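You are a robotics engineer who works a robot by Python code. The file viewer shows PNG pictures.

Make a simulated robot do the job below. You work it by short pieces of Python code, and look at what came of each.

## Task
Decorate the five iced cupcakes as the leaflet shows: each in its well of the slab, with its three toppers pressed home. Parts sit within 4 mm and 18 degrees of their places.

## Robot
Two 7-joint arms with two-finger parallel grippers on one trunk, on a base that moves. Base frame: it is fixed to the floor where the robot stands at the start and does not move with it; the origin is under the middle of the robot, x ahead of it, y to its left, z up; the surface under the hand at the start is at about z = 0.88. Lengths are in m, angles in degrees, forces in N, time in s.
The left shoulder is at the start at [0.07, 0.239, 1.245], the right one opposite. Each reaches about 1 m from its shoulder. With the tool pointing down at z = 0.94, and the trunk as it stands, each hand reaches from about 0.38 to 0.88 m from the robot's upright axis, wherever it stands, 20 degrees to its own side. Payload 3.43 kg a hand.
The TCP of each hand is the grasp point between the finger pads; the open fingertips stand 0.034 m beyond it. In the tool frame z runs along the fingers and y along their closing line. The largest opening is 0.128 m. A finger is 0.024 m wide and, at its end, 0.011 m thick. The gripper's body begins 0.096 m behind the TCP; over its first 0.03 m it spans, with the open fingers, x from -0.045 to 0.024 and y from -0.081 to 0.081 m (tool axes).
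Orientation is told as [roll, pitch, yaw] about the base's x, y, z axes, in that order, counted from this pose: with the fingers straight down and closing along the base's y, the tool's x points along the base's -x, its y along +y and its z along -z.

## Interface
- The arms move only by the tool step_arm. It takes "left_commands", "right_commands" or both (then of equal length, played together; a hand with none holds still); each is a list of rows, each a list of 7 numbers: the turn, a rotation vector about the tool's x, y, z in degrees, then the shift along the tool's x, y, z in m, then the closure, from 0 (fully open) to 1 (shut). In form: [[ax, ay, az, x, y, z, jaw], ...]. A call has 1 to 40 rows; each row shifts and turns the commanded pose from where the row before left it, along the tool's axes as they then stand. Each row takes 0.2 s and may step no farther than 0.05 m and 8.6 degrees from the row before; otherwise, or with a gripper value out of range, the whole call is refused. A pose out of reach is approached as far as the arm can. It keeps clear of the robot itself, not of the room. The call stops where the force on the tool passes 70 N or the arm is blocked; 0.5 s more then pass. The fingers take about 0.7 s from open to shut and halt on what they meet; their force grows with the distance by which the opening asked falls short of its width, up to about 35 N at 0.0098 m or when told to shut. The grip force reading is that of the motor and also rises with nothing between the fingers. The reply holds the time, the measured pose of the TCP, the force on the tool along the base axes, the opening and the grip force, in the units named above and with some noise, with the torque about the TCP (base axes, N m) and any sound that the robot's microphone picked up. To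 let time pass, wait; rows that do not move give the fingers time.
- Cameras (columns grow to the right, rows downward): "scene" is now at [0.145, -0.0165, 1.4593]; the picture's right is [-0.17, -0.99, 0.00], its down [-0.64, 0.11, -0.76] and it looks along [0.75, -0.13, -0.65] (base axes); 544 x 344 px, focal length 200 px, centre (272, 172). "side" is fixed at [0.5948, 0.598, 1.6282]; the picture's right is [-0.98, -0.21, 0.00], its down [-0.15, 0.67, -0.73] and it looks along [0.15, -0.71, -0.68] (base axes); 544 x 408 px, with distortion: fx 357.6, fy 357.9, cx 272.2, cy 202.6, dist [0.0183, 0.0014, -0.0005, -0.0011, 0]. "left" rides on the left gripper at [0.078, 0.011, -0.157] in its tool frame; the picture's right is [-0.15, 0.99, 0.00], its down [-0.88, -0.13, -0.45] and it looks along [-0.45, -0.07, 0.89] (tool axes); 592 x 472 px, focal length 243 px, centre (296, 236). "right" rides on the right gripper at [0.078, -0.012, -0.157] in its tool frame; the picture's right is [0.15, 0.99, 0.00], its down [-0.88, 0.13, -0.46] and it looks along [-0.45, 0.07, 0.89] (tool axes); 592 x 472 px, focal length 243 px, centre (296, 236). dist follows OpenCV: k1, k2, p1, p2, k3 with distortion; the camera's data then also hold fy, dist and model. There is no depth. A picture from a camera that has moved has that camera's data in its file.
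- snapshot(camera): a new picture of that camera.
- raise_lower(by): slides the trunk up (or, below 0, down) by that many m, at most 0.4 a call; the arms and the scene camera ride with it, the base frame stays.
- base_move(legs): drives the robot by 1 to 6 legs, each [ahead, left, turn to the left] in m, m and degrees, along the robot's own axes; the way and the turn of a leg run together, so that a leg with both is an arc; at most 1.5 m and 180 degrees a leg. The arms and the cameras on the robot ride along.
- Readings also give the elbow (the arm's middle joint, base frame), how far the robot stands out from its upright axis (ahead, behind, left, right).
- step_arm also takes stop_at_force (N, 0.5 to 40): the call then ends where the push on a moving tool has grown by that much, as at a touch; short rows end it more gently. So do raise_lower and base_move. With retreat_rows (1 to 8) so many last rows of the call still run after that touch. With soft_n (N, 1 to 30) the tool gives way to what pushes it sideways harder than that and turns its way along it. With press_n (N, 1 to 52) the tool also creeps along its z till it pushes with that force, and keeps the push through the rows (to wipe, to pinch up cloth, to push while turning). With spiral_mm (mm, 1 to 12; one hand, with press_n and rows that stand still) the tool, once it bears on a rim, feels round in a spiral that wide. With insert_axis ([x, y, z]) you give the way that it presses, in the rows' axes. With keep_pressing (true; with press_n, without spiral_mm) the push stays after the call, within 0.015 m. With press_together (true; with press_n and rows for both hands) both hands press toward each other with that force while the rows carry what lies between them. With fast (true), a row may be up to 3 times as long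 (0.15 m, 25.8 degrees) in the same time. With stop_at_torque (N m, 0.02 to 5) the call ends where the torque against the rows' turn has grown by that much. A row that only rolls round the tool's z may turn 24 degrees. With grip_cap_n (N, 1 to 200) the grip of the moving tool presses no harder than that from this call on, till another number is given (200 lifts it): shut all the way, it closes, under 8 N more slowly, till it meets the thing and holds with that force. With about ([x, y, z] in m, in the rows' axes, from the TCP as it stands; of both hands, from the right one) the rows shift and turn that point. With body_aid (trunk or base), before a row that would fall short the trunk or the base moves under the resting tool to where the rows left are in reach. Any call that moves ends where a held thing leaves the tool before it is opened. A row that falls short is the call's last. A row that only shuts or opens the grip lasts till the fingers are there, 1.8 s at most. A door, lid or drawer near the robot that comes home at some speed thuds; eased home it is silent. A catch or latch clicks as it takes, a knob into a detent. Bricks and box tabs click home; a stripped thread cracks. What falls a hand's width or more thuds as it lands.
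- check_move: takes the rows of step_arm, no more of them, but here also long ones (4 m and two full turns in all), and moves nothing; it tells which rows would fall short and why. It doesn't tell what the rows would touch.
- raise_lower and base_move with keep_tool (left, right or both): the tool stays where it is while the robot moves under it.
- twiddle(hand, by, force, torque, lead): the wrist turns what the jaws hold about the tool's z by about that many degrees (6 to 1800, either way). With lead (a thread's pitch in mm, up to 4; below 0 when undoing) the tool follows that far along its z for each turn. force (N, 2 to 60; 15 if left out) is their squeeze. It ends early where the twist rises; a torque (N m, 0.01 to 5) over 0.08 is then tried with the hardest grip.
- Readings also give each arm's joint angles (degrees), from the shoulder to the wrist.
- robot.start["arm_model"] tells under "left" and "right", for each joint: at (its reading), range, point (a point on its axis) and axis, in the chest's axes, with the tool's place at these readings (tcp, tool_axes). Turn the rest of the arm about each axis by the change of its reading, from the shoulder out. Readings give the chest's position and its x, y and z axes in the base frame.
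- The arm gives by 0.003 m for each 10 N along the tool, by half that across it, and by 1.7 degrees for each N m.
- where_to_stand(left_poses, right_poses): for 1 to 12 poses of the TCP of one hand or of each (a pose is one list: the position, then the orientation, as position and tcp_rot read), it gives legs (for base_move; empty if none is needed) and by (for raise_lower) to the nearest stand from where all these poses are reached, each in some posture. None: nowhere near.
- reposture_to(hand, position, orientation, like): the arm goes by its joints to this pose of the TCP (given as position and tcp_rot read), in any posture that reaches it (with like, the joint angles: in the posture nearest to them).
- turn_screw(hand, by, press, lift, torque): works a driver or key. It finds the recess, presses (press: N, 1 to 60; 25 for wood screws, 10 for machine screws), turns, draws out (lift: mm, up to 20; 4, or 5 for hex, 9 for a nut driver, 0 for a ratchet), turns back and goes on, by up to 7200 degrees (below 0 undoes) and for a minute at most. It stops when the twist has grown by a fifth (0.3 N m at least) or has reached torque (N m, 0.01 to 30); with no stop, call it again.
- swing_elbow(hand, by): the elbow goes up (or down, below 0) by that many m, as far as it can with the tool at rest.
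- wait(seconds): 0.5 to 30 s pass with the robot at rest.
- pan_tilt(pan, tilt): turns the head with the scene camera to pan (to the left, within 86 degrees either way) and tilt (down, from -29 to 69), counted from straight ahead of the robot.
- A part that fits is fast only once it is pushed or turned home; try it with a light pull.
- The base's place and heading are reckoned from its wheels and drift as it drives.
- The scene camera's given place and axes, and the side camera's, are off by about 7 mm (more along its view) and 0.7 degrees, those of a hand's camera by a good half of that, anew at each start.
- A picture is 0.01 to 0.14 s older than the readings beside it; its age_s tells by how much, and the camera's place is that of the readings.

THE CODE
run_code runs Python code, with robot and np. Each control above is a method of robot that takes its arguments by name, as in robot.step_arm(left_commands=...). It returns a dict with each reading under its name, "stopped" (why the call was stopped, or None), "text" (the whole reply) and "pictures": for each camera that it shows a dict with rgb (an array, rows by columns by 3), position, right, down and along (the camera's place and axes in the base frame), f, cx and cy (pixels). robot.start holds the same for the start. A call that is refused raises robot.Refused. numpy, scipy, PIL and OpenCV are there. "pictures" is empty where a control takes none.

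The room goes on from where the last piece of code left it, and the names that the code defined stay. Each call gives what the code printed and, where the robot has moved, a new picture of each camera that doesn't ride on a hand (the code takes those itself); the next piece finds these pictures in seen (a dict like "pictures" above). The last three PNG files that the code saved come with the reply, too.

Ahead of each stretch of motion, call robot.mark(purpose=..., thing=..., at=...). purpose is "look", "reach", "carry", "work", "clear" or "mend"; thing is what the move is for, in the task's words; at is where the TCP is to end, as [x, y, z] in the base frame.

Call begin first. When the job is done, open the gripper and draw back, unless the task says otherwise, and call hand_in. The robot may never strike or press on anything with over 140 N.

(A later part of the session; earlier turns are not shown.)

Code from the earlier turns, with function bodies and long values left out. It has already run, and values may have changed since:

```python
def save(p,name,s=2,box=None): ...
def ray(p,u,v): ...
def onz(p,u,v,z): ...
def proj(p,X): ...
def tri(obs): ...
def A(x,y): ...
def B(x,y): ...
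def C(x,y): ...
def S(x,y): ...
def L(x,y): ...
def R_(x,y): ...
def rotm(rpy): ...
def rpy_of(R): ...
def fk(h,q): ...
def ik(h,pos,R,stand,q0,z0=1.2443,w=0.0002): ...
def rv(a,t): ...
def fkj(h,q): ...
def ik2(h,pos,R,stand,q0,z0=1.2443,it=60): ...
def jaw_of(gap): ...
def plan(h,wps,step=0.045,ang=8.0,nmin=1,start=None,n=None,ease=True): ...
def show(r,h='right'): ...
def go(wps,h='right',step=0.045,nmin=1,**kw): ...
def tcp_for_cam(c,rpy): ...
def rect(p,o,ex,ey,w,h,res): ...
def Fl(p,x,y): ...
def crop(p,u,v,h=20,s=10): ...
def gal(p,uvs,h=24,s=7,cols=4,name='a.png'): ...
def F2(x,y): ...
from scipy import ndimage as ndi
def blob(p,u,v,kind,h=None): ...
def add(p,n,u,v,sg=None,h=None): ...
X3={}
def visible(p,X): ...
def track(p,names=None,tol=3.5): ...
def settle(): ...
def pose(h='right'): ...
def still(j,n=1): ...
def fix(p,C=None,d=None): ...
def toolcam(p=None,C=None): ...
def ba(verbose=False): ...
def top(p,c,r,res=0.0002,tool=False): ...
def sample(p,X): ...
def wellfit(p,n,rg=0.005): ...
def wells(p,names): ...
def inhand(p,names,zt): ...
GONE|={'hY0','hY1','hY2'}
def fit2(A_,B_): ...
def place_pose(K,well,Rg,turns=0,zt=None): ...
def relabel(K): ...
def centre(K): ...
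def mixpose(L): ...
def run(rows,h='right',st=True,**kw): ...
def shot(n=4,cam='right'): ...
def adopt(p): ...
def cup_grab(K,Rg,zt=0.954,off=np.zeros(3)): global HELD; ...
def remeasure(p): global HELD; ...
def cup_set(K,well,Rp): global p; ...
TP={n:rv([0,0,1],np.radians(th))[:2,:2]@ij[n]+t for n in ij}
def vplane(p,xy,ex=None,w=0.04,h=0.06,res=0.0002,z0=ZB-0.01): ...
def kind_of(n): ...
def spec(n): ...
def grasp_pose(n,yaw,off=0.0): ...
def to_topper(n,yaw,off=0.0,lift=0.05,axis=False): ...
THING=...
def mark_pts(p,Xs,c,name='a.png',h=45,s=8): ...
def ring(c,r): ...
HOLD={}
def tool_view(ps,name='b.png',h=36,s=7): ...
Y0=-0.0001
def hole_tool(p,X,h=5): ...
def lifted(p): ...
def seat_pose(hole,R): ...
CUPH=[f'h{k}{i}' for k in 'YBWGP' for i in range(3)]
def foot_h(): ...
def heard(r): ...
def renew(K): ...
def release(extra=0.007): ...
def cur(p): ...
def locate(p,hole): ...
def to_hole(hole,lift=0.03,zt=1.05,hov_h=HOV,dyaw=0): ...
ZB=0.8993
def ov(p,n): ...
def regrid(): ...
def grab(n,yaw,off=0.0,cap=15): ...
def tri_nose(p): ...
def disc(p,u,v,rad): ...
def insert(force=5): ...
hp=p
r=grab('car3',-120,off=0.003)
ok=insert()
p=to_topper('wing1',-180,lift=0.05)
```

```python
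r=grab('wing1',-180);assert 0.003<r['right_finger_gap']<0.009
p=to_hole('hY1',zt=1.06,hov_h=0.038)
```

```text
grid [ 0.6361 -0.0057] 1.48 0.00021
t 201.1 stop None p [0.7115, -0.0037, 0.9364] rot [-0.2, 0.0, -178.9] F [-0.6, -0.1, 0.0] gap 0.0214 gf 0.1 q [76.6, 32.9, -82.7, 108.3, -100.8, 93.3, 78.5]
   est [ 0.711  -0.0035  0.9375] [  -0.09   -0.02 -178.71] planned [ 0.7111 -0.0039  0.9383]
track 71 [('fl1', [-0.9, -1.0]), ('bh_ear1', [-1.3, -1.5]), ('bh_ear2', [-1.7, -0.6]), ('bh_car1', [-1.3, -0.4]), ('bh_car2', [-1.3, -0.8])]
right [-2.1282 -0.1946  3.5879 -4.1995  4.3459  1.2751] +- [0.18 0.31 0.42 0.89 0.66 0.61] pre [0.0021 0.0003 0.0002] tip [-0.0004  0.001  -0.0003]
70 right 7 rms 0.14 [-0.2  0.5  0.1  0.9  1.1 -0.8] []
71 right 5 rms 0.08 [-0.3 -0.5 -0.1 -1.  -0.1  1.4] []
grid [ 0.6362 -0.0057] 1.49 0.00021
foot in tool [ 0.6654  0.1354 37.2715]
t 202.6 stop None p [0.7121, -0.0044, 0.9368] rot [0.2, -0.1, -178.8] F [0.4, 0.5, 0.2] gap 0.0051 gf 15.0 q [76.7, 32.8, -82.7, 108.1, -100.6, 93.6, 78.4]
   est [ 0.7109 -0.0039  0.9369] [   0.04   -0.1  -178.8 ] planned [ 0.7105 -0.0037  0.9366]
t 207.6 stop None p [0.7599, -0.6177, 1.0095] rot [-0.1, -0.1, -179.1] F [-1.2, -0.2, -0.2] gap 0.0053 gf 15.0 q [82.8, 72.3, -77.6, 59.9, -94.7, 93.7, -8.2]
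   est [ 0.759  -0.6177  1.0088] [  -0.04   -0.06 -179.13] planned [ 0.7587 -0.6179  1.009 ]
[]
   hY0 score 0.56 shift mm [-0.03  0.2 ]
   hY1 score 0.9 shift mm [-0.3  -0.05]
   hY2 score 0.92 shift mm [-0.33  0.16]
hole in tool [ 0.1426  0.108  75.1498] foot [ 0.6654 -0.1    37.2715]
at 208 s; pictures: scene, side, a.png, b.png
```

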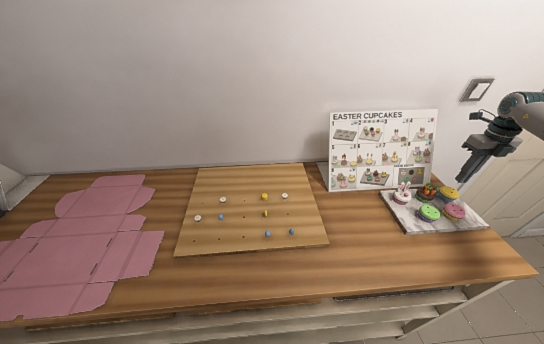

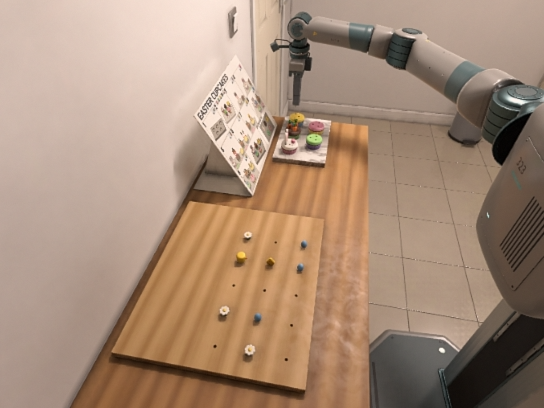

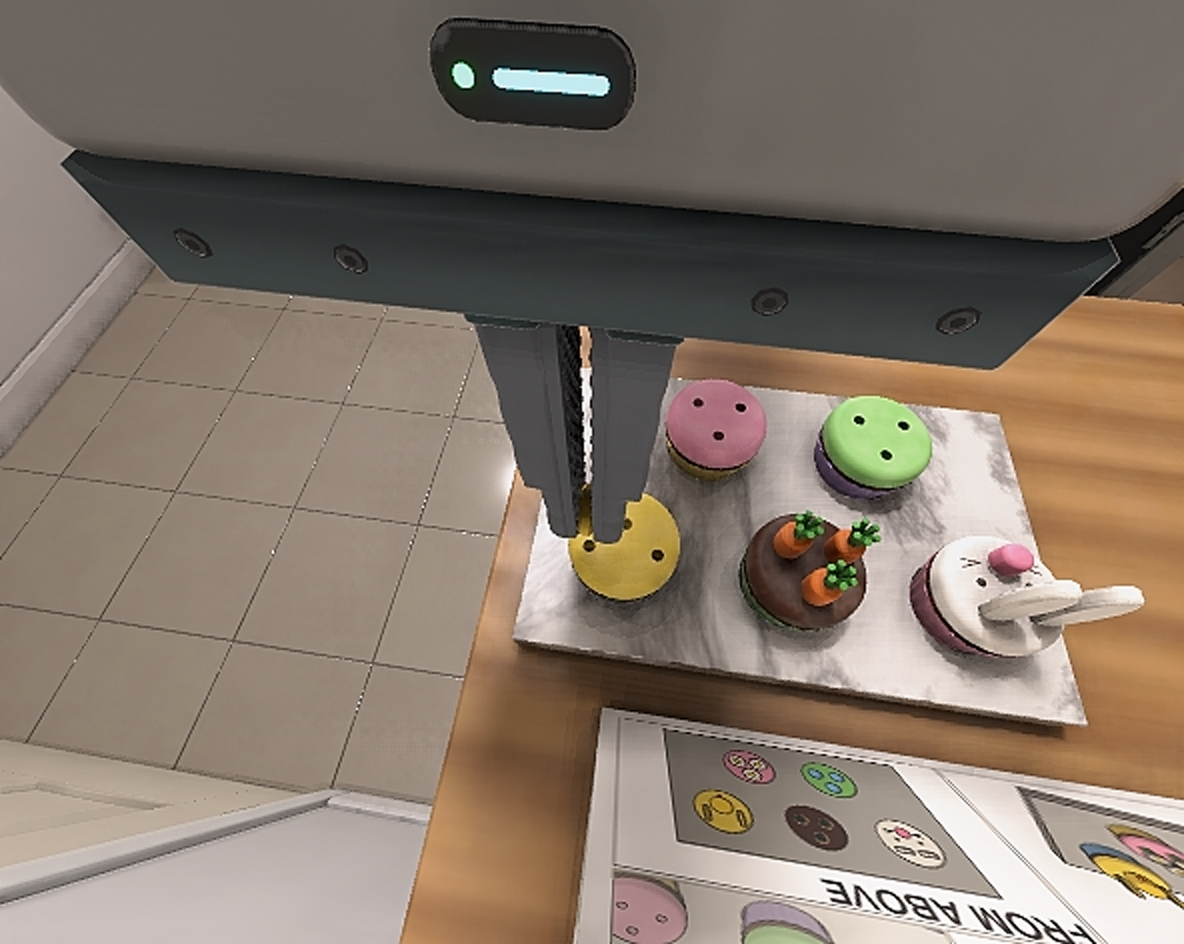

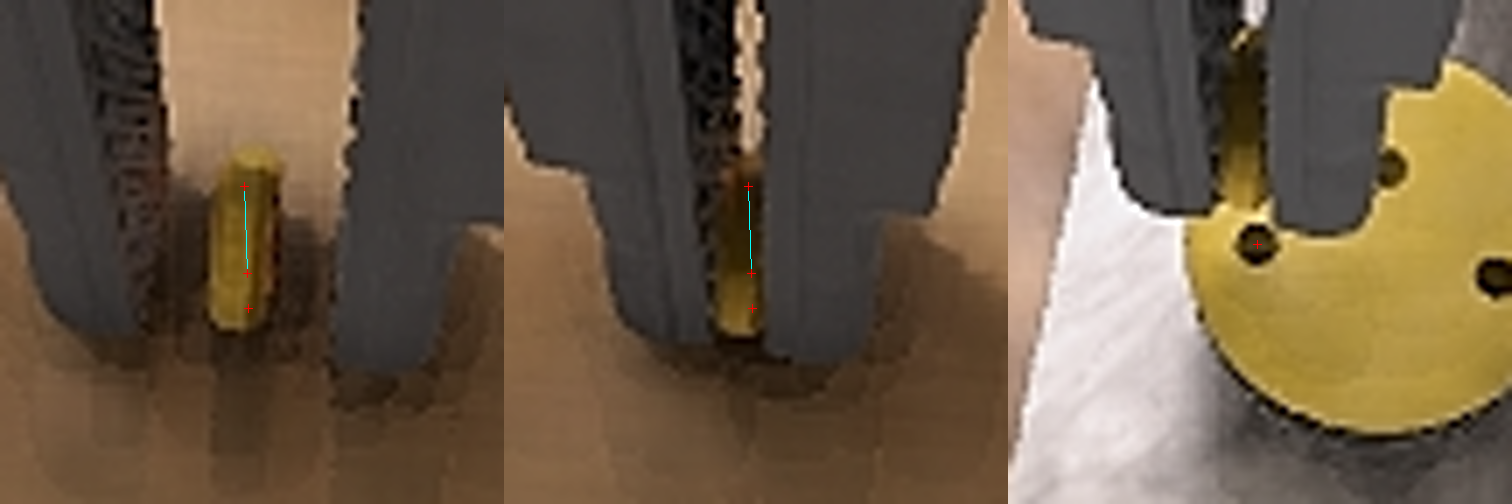

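```python
HOLD['foot'][0]+=0.0004
ok=insert();print(ok);assert ok
release()
p=to_topper('wing2',-180,lift=0.065)
r=grab('wing2',-180);assert 0.003<r['right_finger_gap']<0.009
p=to_hole('hY2',zt=1.06,hov_h=0.038)
```

```text
t 210.2 stop stopped in row 9 (right hand): the force on the tool changed by as much as was asked; the commanded pose now lies on the row's line, as far along as the tool got p [0.7579, -0.6172, 0.9708] rot [-0.2, -0.2, -179.2] F [-0.1, -1.0, 0.8] gap 0.0053 gf 14.6 q [78.7, 72.2, -78.0, 59.6, -93.5, 89.3, -8.3]
   est [ 0.7582 -0.6175  0.971 ] [  -0.12   -0.22 -179.19] planned [ 0.758  -0.6179  0.966 ]
foot height -0.0 ['heard: snap']
True
t 210.9 stop None p [0.7585, -0.6174, 0.9712] rot [0.0, 0.2, -179.1] F [-0.7, -0.3, -0.3] gap 0.0142 gf 0.0 q [78.5, 72.5, -77.9, 60.3, -93.5, 88.9, -8.0]
[]
t 216.2 stop None p [0.7078, 0.0714, 0.9694] rot [0.1, 0.3, -178.3] F [-0.6, 0.0, 0.4] gap 0.0194 gf 0.0 q [80.2, 23.3, -82.3, 103.9, -98.3, 95.8, 83.3]
   est [0.7085 0.071  0.9697] [   0.07    0.09 -178.43] planned [0.7092 0.0711 0.9703]
track 75 [('egg3', [0.9, 0.3]), ('fl1', [0.2, 0.3]), ('fl2', [0.9, 0.7]), ('fl3', [1.0, 0.4]), ('bh_ear1', [0.5, 0.9]), ('bh_ear2', [0.7, 0.1]), ('bh_nose', [1.5, 0.5]), ('bh_car1', [0.3, 0.0]), ('bh_car2', [0.6, 0.3]), ('bh_car3', [1.5, -0.0]), ('bh_wing1', [0.0, -0.2])]
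right [-2.1452 -0.1806  3.5491 -4.1531  4.2719  1.296 ] +- [0.17 0.3  0.42 0.86 0.64 0.59] pre [0.0021 0.0003 0.0002] tip [-0.0004  0.001  -0.0003]
71 right 5 rms 0.1 [-0.4 -0.5 -0.1 -1.2 -0.2  1.6] []
75 right 9 rms 0.1 [ 0.2  0.2  0.2  1.  -0.4 -0.2] []
grid [ 0.6362 -0.0057] 1.48 0.00022
t 217.3 stop None p [0.7107, 0.0725, 0.9401] rot [0.2, 0.1, -178.8] F [0.1, 0.3, -0.8] gap 0.0194 gf 0.1 q [77.8, 23.2, -83.7, 102.8, -101.0, 93.9, 82.9]
   est [0.7095 0.0712 0.9391] [   0.09    0.05 -178.66] planned [0.7092 0.0711 0.9383]
track 76 [('egg3', [-1.9, 0.8]), ('fl1', [-0.5, 0.1]), ('fl2', [-2.7, 0.3]), ('bh_ear1', [-1.7, -0.2]), ('bh_ear2', [-1.2, 0.8]), ('bh_car1', [-1.0, 0.9]), ('bh_car2', [-1.4, 0.6]), ('bh_car3', [-0.7, 0.6]), ('bh_wing1', [-0.9, 0.1])]
right [-2.146  -0.2033  3.5612 -4.1402  4.4272  1.3799] +- [0.17 0.3  0.42 0.85 0.63 0.59] pre [0.0021 0.0003 0.0002] tip [-0.0004  0.001  -0.0003]
75 right 11 rms 0.11 [ 0.2  0.3  0.3  1.2 -0.3 -0.1] []
76 right 9 rms 0.11 [ 0.2 -0.6 -0.7 -1.8  0.2 -1. ] []
grid [ 0.6362 -0.0056] 1.49 0.00023
foot in tool [-0.7979 -0.7518 40.0132]
t 218.2 stop None p [0.7103, 0.0726, 0.9403] rot [0.0, 0.1, -178.8] F [0.0, 0.6, -0.4] gap 0.005 gf 27.1 q [77.7, 23.3, -83.6, 102.9, -100.9, 93.8, 82.9]
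   est [0.7103 0.0711 0.9395] [   0.13    0.1  -178.81] planned [0.7099 0.0707 0.9393]
t 223.4 stop None p [0.76, -0.5849, 1.0081] rot [-0.3, -0.1, -179.3] F [0.9, 0.9, 0.4] gap 0.0052 gf 14.5 q [79.0, 72.8, -73.1, 66.6, -95.3, 94.6, -2.2]
   est [ 0.7596 -0.5847  1.0102] [  -0.17   -0.07 -179.23] planned [ 0.7595 -0.5844  1.0117]
[]
   hY0 score 0.08 shift mm [ 2.78 -0.09]
   hY2 score 0.85 shift mm [-0.47  0.32]
hole in tool [-1.2687 -0.5021 76.5291] foot [-0.7979 -0.1    40.0132]
at 223 s; pictures: scene, side, c.png, a.png, b.png
```

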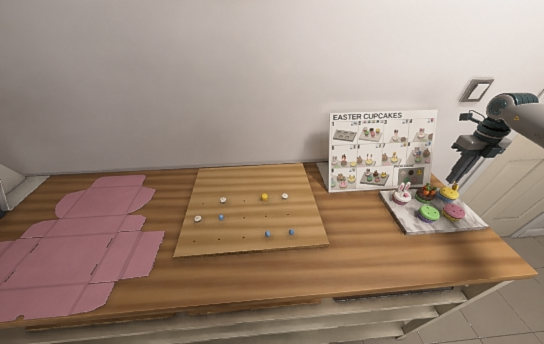

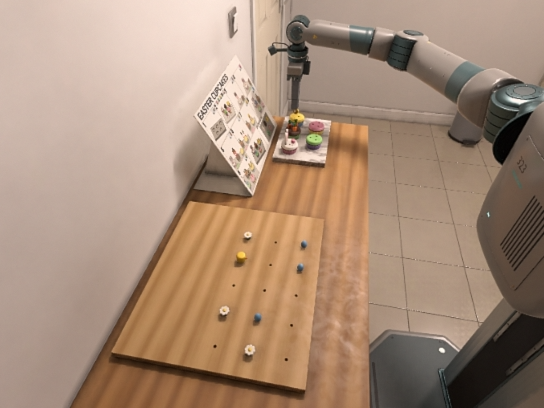

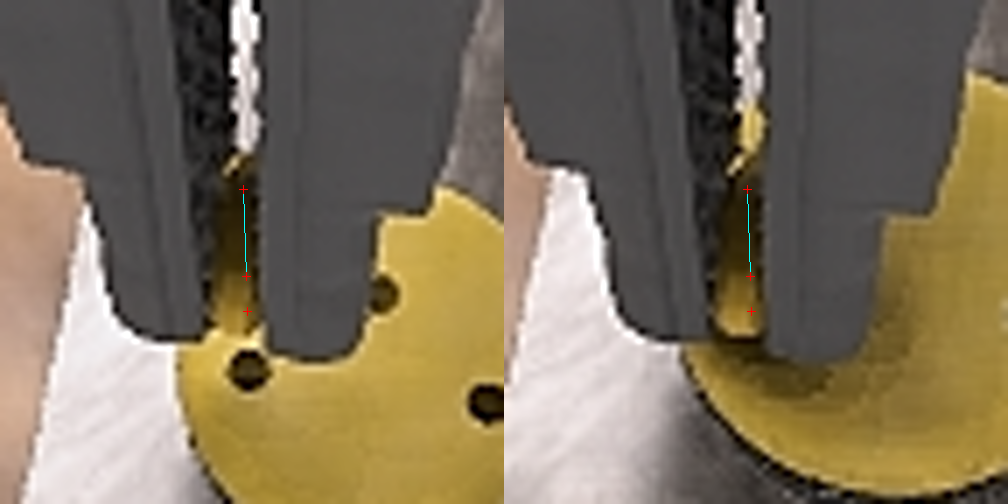

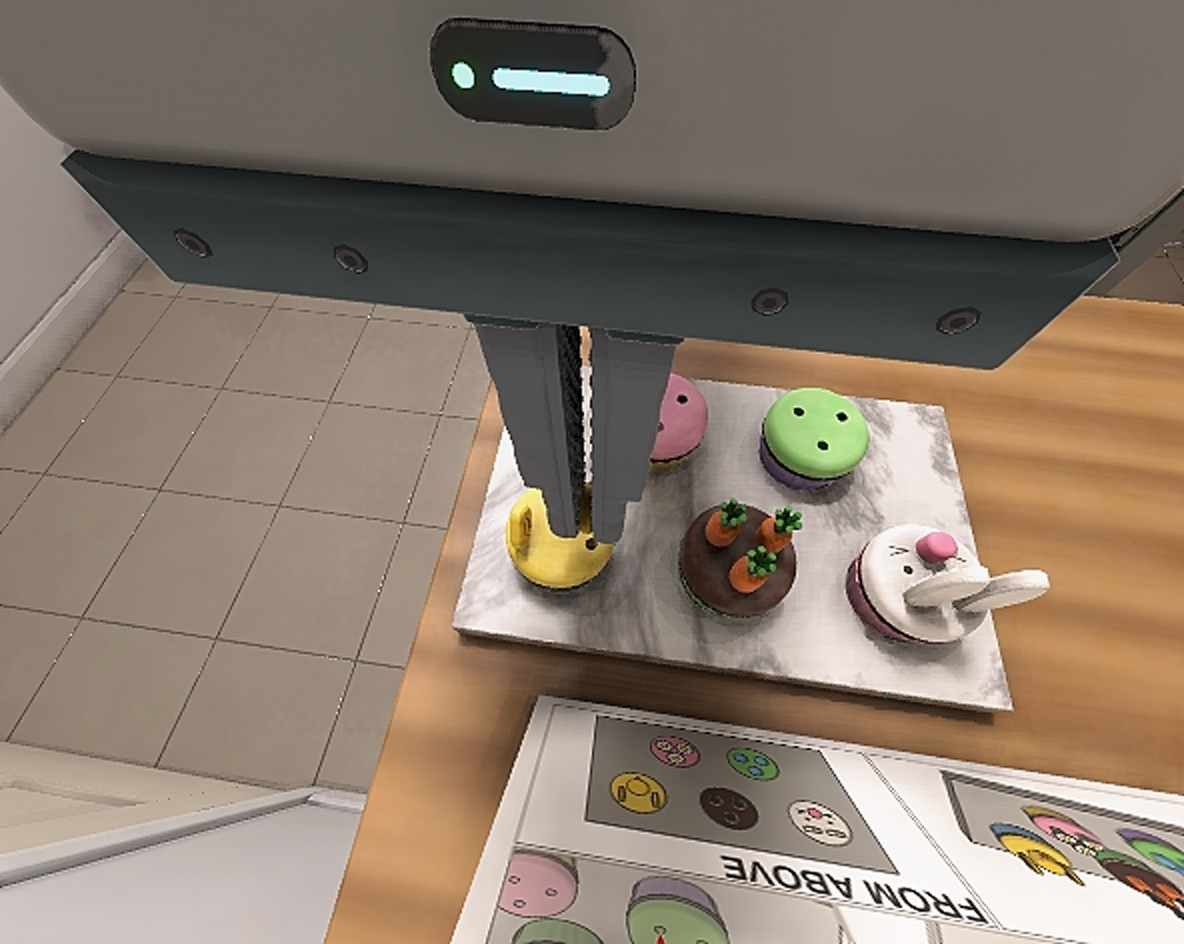

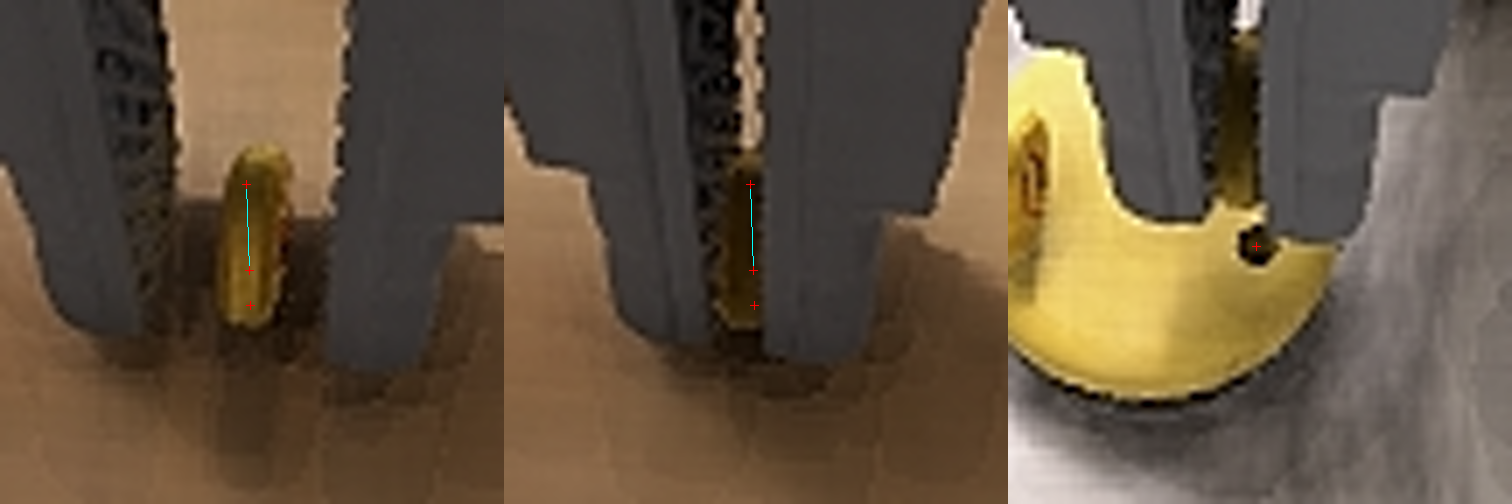

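```python
ok=insert();print(ok);assert ok
release()
p=to_topper('head',-180,off=0.009,lift=0.065);save(p['rgb'][::-1,::-1],'a.png',2);save(ov(p,'head'),'b.png',1)
```

```text
t 226.0 stop stopped in row 9 (right hand): the force on the tool changed by as much as was asked; the commanded pose now lies on the row's line, as far along as the tool got p [0.7604, -0.5847, 0.9734] rot [-0.3, -0.1, -179.3] F [-0.1, -0.2, 2.6] gap 0.0052 gf 14.8 q [78.8, 72.9, -78.4, 66.4, -93.1, 89.6, -2.1]
   est [ 0.7598 -0.5843  0.9738] [  -0.3    -0.14 -179.3 ] planned [ 0.759  -0.5841  0.9687]
foot height 0.1 ['heard: snap']
True
t 226.6 stop None p [0.761, -0.5836, 0.973] rot [-0.3, -0.2, -179.3] F [0.3, 0.2, 0.7] gap 0.014 gf 0.1 q [78.7, 72.9, -78.4, 66.5, -93.1, 89.5, -2.1]
[]
t 231.9 stop None p [0.7727, 0.0729, 0.9617] rot [0.2, -0.1, -178.3] F [-0.3, -0.1, 0.6] gap 0.036 gf 0.1 q [80.7, 20.7, -81.9, 90.6, -98.8, 94.9, 72.6]
   est [0.7721 0.0723 0.9624] [   0.22   -0.11 -178.26] planned [0.7752 0.0729 0.9663]
track 80 [('egg3', [1.3, -0.2]), ('fl1', [1.2, -0.3]), ('fl2', [1.4, -0.4]), ('fl3', [1.3, -0.3]), ('bh_ear1', [1.4, -0.4]), ('bh_nose', [1.7, -0.1]), ('bh_wing2', [1.0, -0.6])]
right [-2.1465 -0.1971  3.5649 -4.2145  4.2822  1.3981] +- [0.16 0.3  0.42 0.83 0.61 0.58] pre [0.0021 0.0003 0.0003] tip [-0.0004  0.001  -0.0003]
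76 right 9 rms 0.1 [ 0.2 -0.7 -0.7 -2.   0.2 -1.2] []
80 right 6 rms 0.13 [-0.2  0.7  0.2  1.3  0.1 -0.4] []
at 232 s; pictures: scene, side, c.png, a.png, b.png
```

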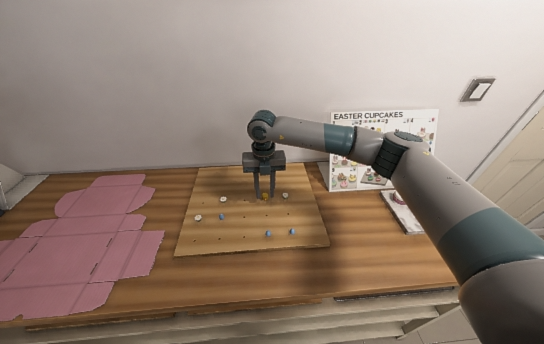

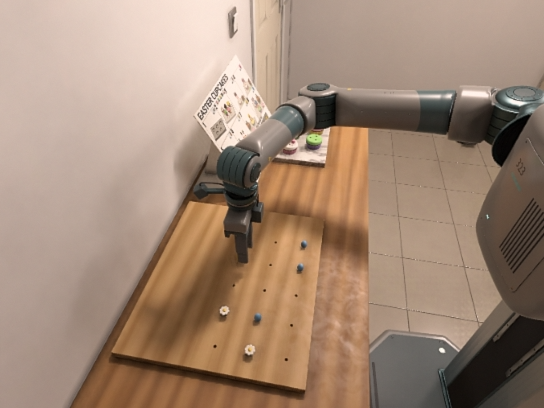

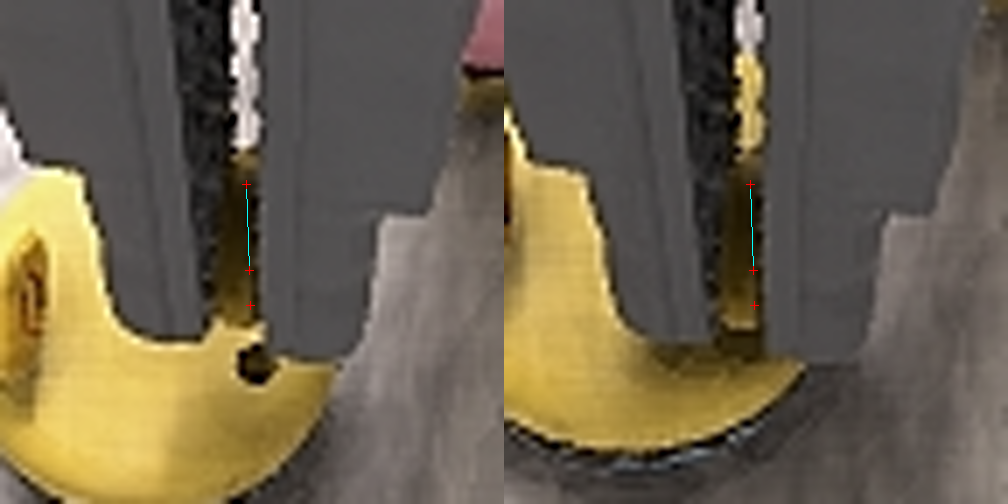

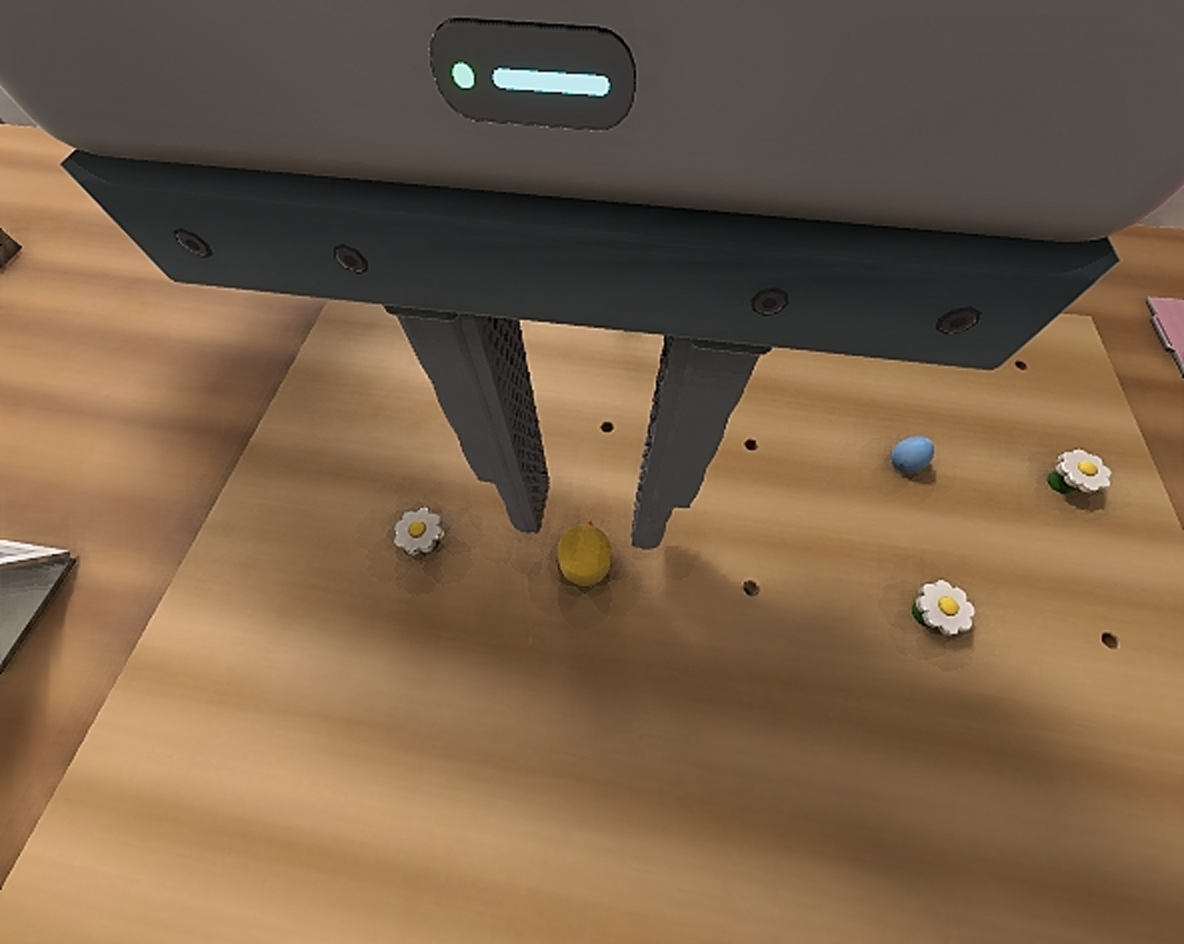

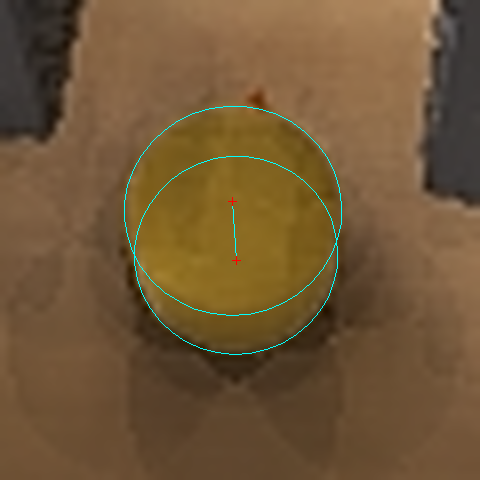

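```python
def grab(n,yaw,off=0.0,cap=15,tol=None):
    regrid();g,R=grasp_pose(n,yaw,off);GONE.add(n)
    robot.mark(purpose='reach',thing=THING[n.rstrip('123')],at=list(g))
    for it in range(2):
        go([(g,R,None)],nmin=3 if it==0 else 1)
        p=shot(4);track(p,tol=5);ba();adopt(p);regrid();T,R_m=pose()
        HOLD.update(n=n,foot=R_m.T@(np.r_[TP[n],ZB]-T),Rg=R_m,pre=p);print('foot in tool',HOLD['foot']*1e3)
        if tol is None or abs(HOLD['foot'][0]-off)<tol: break
    k=kind_of(n);hh={'fl':7,'egg':13,'nose':12}.get(k)
    if k:
        zt=T[2]-X3[n][2];b=blob(p,*proj(fix(p),X3[n])[0],k,hh)
        if b: d=onz(toolcam(p),b[0],b[1],zt);print('direct',d*1e3);HOLD['zt']=zt
    r=run(still(1.0),grip_cap_n=cap);q=shot(4);HOLD['shut']=q;HOLD['foot'][1]=Y0
    if k and b:
        b2=blob(q,b[0],b[1],k,hh)
        if b2: HOLD['d']=onz(toolcam(q),b2[0],b2[1],zt);HOLD['px']=b2[:2];print('direct, shut',HOLD['d']*1e3)
    return r
r=grab('head',-180,off=0.009,cap=12,tol=0.0009)
def tool_view(ps,name='b.png',h=36,s=7):
    T=[];k=HOLD['n'].rstrip('123')
    rings={'nose':[(0.0,.0065),(.012,.0065)],'car':[(0,.005),(.015,.007)],'head':[(.003,.0113),(.019,.0113)],'egg':[(.0095,.008)],'fl':[(.0135,.0105)]}.get(k,[])
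    for p in ps:
        q=dict(p);q.update(R=np.eye(3),tcp=np.zeros(3),id='tool',pre=False);f=HOLD['foot'];H,w,ft=spec(HOLD['n'])
        T.append(mark_pts(q,[np.array([f,f-[0,0,H]]),f,f-[0,0,H],f+[0,0,0.012]]+[ring(f-[0,0,z],r_) for z,r_ in rings],f-[0,0,0.008],None,h,s))
    save(np.hstack(T),name,1)
tool_view([HOLD['pre'],HOLD['shut']])
```

```text
grid [ 0.6362 -0.0057] 1.48 0.00022
t 232.9 stop None p [0.7756, 0.0734, 0.9465] rot [0.4, 0.3, -178.8] F [-0.3, 0.1, -0.5] gap 0.036 gf 0.1 q [79.6, 20.6, -82.7, 89.9, -100.3, 93.7, 72.6]
   est [0.7753 0.0729 0.9456] [   0.2     0.13 -178.69] planned [0.7752 0.0728 0.9453]
track 81 [('egg3', [-0.5, -0.8]), ('fl1', [-0.3, -0.7]), ('fl2', [-0.6, -1.3]), ('fl3', [-0.7, -1.2]), ('bh_ear1', [-0.1, -1.0]), ('bh_nose', [-0.3, -1.3]), ('bh_wing2', [-0.4, -1.1])]
right [-2.1166 -0.19    3.6046 -4.2009  4.2624  1.2896] +- [0.16 0.3  0.42 0.82 0.59 0.57] pre [0.0021 0.0003 0.0002] tip [-0.0004  0.001  -0.0003]
80 right 7 rms 0.11 [-0.2  0.8  0.1  1.2  0.1 -0.6] []
81 right 7 rms 0.11 [-0.4 -0.3  0.2  0.3 -0.   1.7] []
grid [ 0.6362 -0.0057] 1.48 0.00022
foot in tool [ 9.0441 -0.6021 46.7655]
t 234.4 stop None p [0.7757, 0.0739, 0.9464] rot [0.4, 0.1, -178.8] F [0.9, 0.3, 0.5] gap 0.0209 gf 10.5 q [79.5, 20.5, -82.6, 89.7, -100.2, 93.7, 72.5]
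   est [0.7752 0.0731 0.9458] [   0.37    0.17 -178.77] planned [0.775  0.0727 0.946 ]
at 234 s; pictures: scene, side, b.png
```

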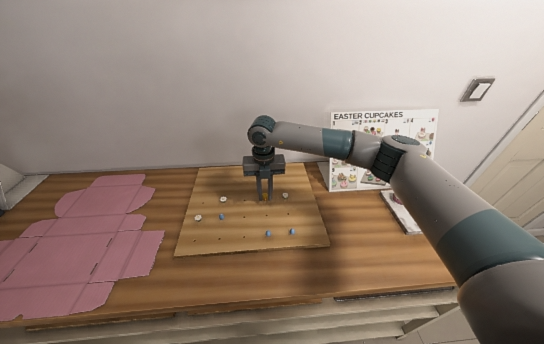

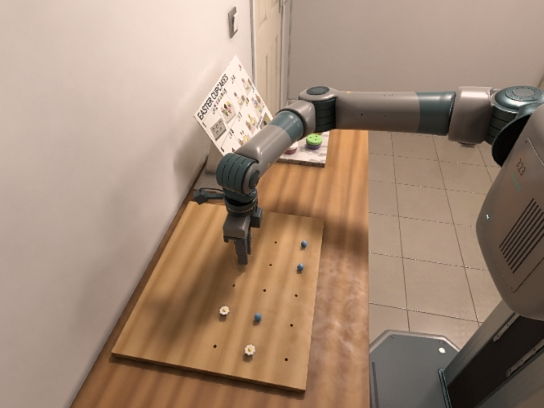

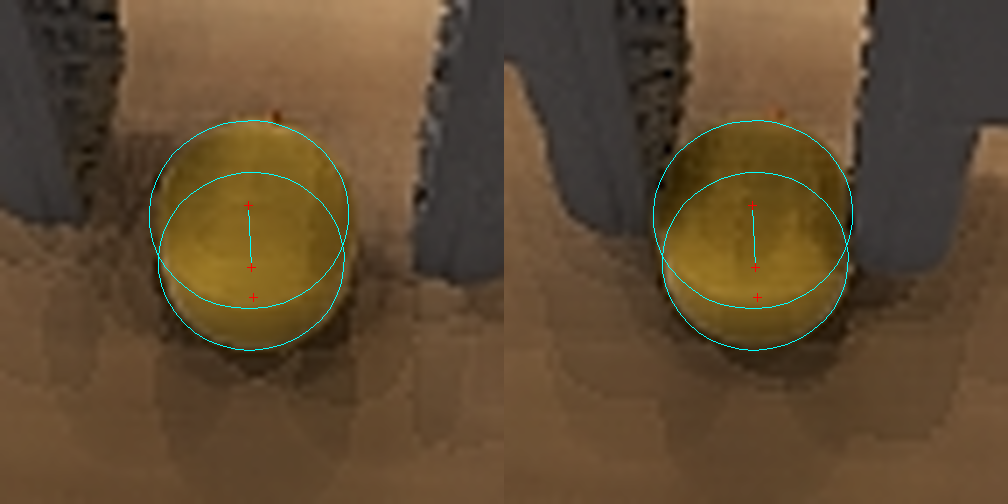

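```python
p=to_hole('hY0',zt=1.07,hov_h=0.052)
tool_view([HOLD['shut'],p],'c.png')
```

```text
t 239.9 stop None p [0.7378, -0.6024, 1.0299] rot [0.0, 0.2, -178.7] F [1.1, 0.3, -1.1] gap 0.0209 gf 9.7 q [81.5, 76.1, -73.6, 68.7, -94.9, 96.6, -3.8]
   est [ 0.7368 -0.6017  1.031 ] [  -0.02    0.1  -178.9 ] planned [ 0.7358 -0.6013  1.0325]
[]
   hY0 score 0.83 shift mm [-1.28  0.53]
hole in tool [ 6.6597 -0.9814 97.295 ] foot [ 9.0441 -0.1    46.7655]
at 240 s; pictures: scene, side, a.png, b.png, c.png
```

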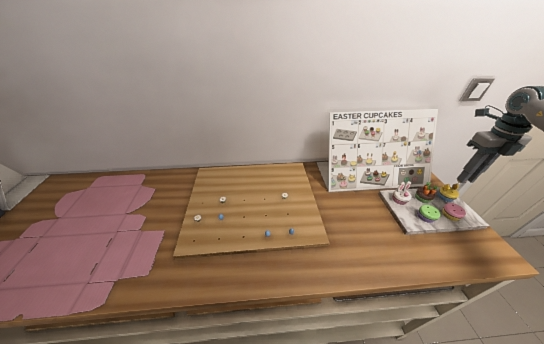

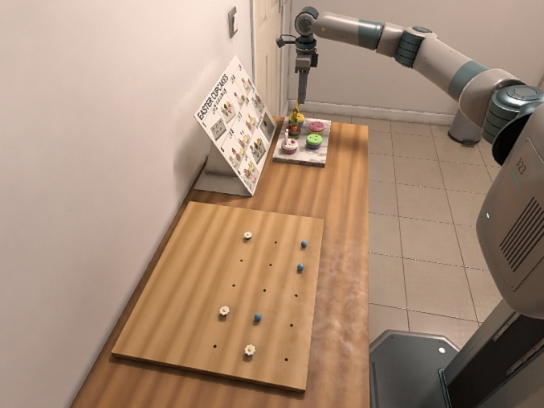

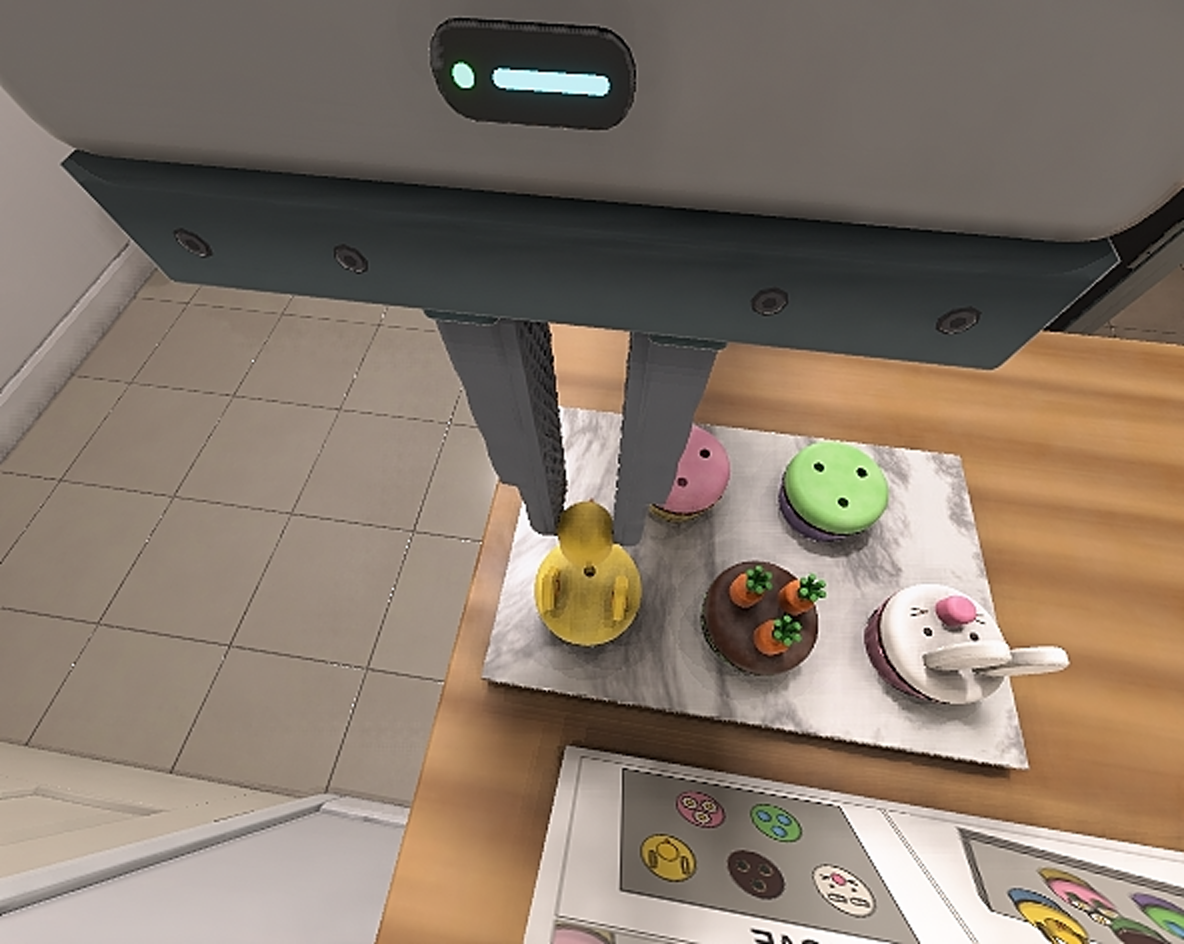

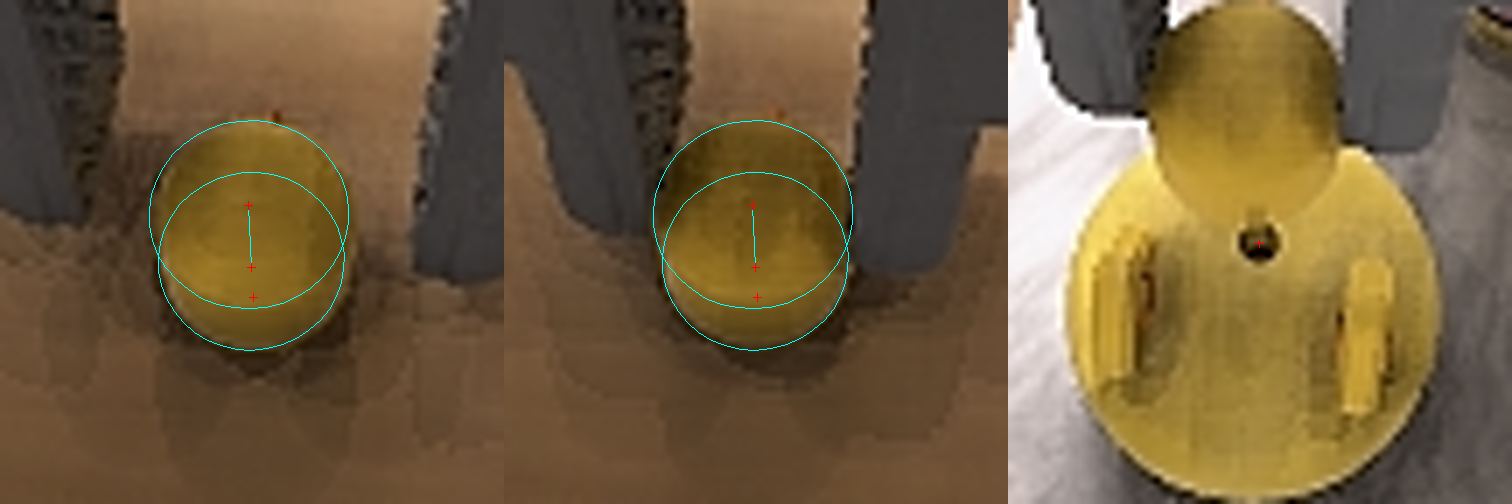

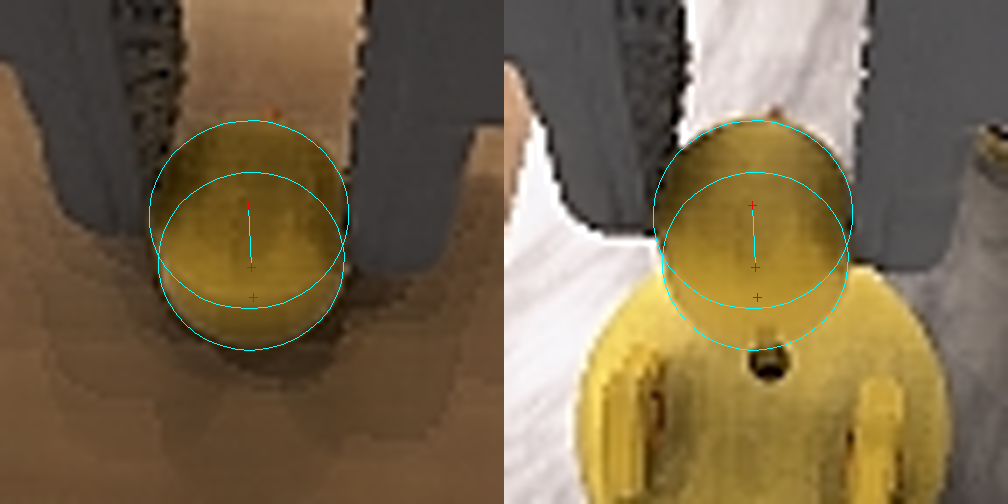

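```python
HOLD['foot'][0]=0.0087
ok=insert();print(ok)
save(HOLD['in']['rgb'][::-1,::-1],'a.png',2)
```

```text
t 242.8 stop stopped in row 8 (right hand): the force on the tool changed by as much as was asked; the commanded pose now lies on the row's line, as far along as the tool got p [0.7358, -0.6013, 0.9818] rot [0.0, 0.0, -179.2] F [1.1, -1.1, 1.5] gap 0.0209 gf 10.4 q [74.4, 76.3, -72.7, 69.3, -94.1, 90.5, -3.0]
   est [ 0.7355 -0.6011  0.981 ] [  -0.01    0.   -179.23] planned [ 0.7349 -0.6008  0.9755]
foot height 0.6 ['heard: snap']
True
at 243 s; pictures: scene, side, c.png, a.png
```

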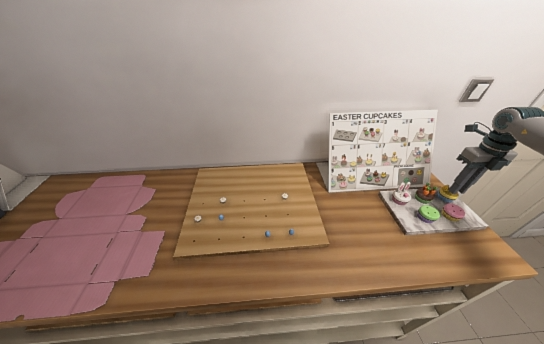

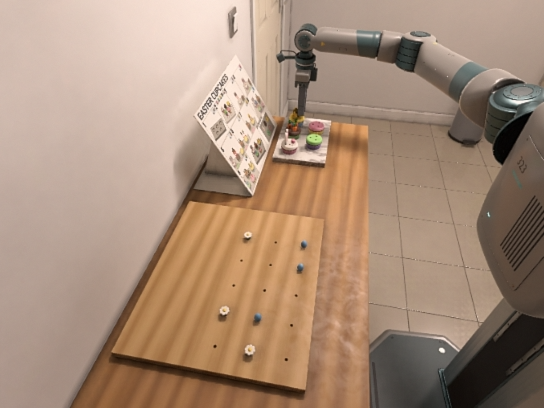

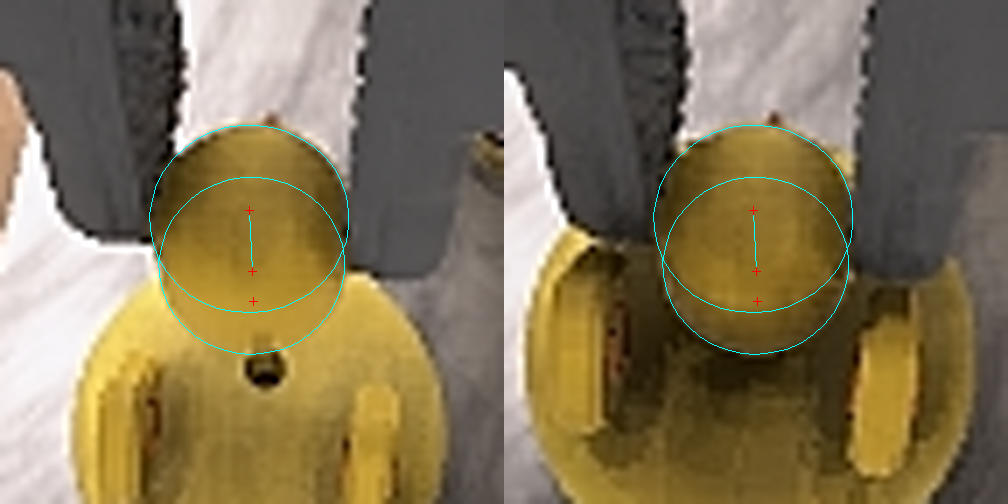

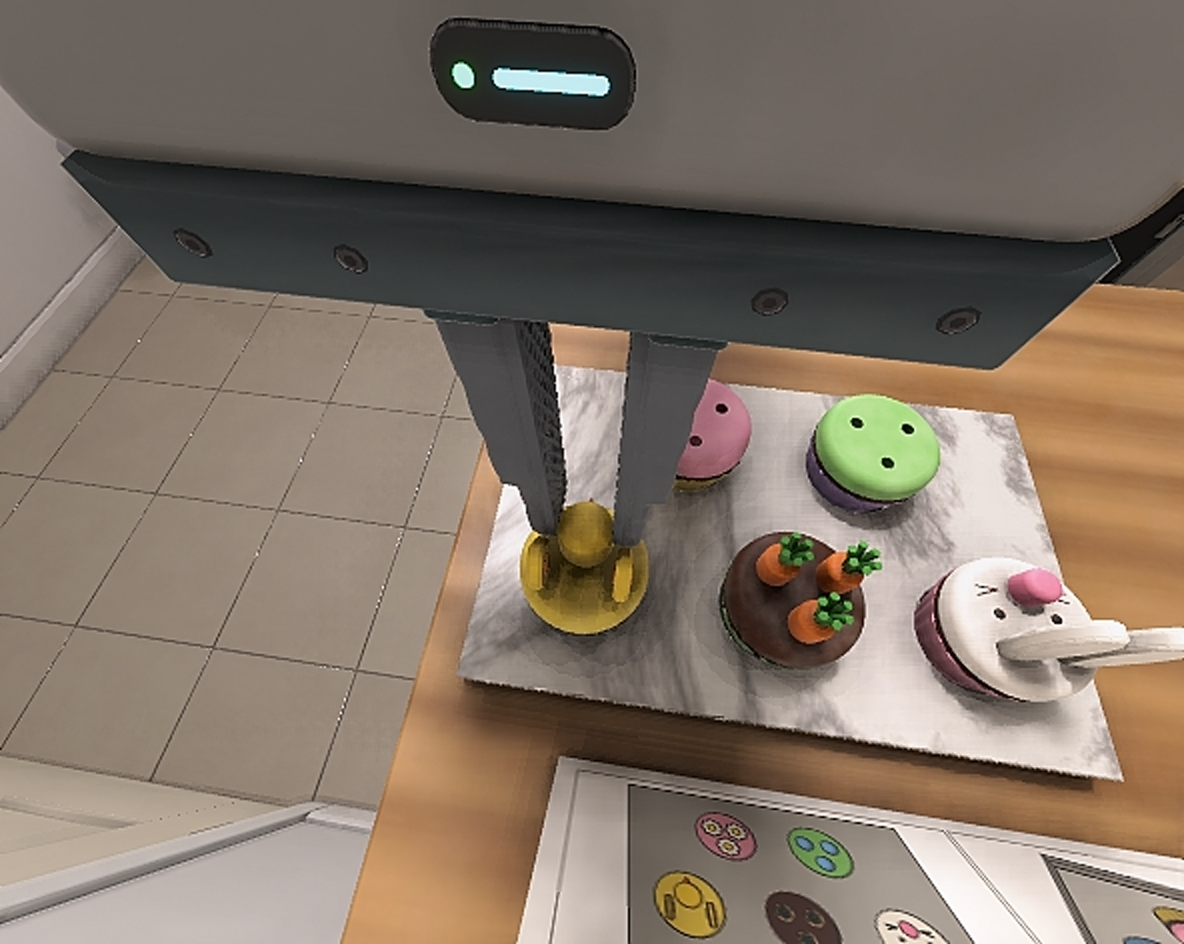

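```python
release()
p=to_topper('egg1',-150,lift=0.055)
r=grab('egg1',-150);assert 0.011<r['right_finger_gap']<0.018
p=to_hole('hG0',zt=1.04)
def held_now(p):
    k=kind_of(HOLD['n']);b=blob(p,*HOLD['px'],k,{'fl':7,'egg':13,'nose':12}[k])
    if b: print('in hand now',onz(toolcam(p),b[0],b[1],HOLD['zt'])*1e3)
held_now(p);tool_view([HOLD['shut'],p],'c.png')
```

```text
t 243.4 stop None p [0.7357, -0.601, 0.9814] rot [0.0, 0.0, -179.2] F [0.5, 0.3, 1.0] gap 0.0296 gf 0.0 q [74.4, 76.3, -72.8, 69.3, -94.1, 90.5, -2.9]
[]
t 248.3 stop None p [0.6345, -0.0044, 0.9675] rot [-0.4, 0.1, -148.8] F [-0.2, -0.7, 0.5] gap 0.0296 gf 0.1 q [74.8, 34.5, -78.3, 122.6, -99.0, 98.7, 60.3]
   est [ 0.6353 -0.0053  0.9665] [  -0.22    0.01 -148.68] planned [ 0.6363 -0.0058  0.9653]
track 85 [('egg1', [-0.5, -0.4]), ('egg2', [-0.6, -0.8]), ('fl1', [-0.4, -0.4]), ('bh_ear2', [-1.1, -0.4]), ('bh_car1', [-0.9, -0.4]), ('bh_wing1', [-1.1, 1.8]), ('bh_wing2', [-0.1, -2.5])]
right [-2.1007 -0.183   3.6231 -4.1873  4.2699  1.367 ] +- [0.16 0.29 0.42 0.8  0.59 0.56] pre [0.0021 0.0003 0.0002] tip [-0.0004  0.001  -0.0003]
81 right 7 rms 0.11 [-0.4 -0.2  0.2  0.2  0.   1.6] []
85 right 7 rms 0.14 [ 0.  -0.4 -0.  -0.8  0.  -0.5] []
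grid [ 0.6362 -0.0057] 1.47 0.00033
t 249.3 stop None p [0.6356, -0.006, 0.9359] rot [0.4, 0.0, -148.2] F [-0.6, -0.7, -0.1] gap 0.0296 gf 0.1 q [72.3, 34.4, -80.3, 121.7, -103.1, 97.4, 58.9]
   est [ 0.636  -0.0064  0.9361] [   0.2    -0.01 -148.39] planned [ 0.6362 -0.0058  0.9363]
track 86 [('egg2', [0.7, -0.0]), ('fl1', [0.2, 0.4]), ('bh_car1', [0.7, 1.4]), ('bh_wing1', [0.3, 0.0]), ('bh_wing2', [0.4, 0.7])]
right [-2.1105 -0.1748  3.6134 -4.1511  4.2749  1.3629] +- [0.16 0.29 0.42 0.79 0.59 0.56] pre [0.0021 0.0003 0.0002] tip [-0.0004  0.001  -0.0003]
85 right 7 rms 0.13 [ 0.  -0.5 -0.  -0.7  0.1 -0.3] []
86 right 5 rms 0.22 [-0.   0.4  0.1  0.6 -0.  -1.1] []
grid [ 0.6362 -0.0057] 1.47 0.00026
foot in tool [ 0.9596 -0.8655 36.759 ]
direct [ 1.2389 -0.7551 27.2297]
t 250.5 stop None p [0.6357, -0.006, 0.936] rot [0.2, 0.0, -148.3] F [-1.0, -0.1, 0.2] gap 0.0146 gf 13.2 q [72.2, 34.5, -80.2, 121.7, -102.9, 97.3, 58.8]
   est [ 0.6357 -0.0066  0.9362] [   0.27   -0.04 -148.32] planned [ 0.6357 -0.0067  0.9361]
direct, shut [ 1.0173  1.9118 27.2297]
t 254.5 stop None p [0.6862, -0.4701, 1.003] rot [0.0, -0.1, -148.4] F [0.5, 0.2, -0.3] gap 0.0146 gf 13.6 q [70.8, 81.7, -68.9, 99.6, -92.4, 92.4, -9.0]
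   est [ 0.6859 -0.4705  1.0032] [   0.02   -0.06 -148.37] planned [ 0.6826 -0.4689  1.0065]
[]
   hG0 score 0.88 shift mm [ 0.03 -0.35]
   hG1 score 0.79 shift mm [0.02 0.14]
   hG2 score 0.26 shift mm [3.37 0.44]
hole in tool [-1.0697 -3.0169 69.5183] foot [ 0.9596 -0.1    36.759 ]
in hand now [ 0.9229  1.7638 27.2297]
at 254 s; pictures: scene, side, a.png, b.png, c.png
```

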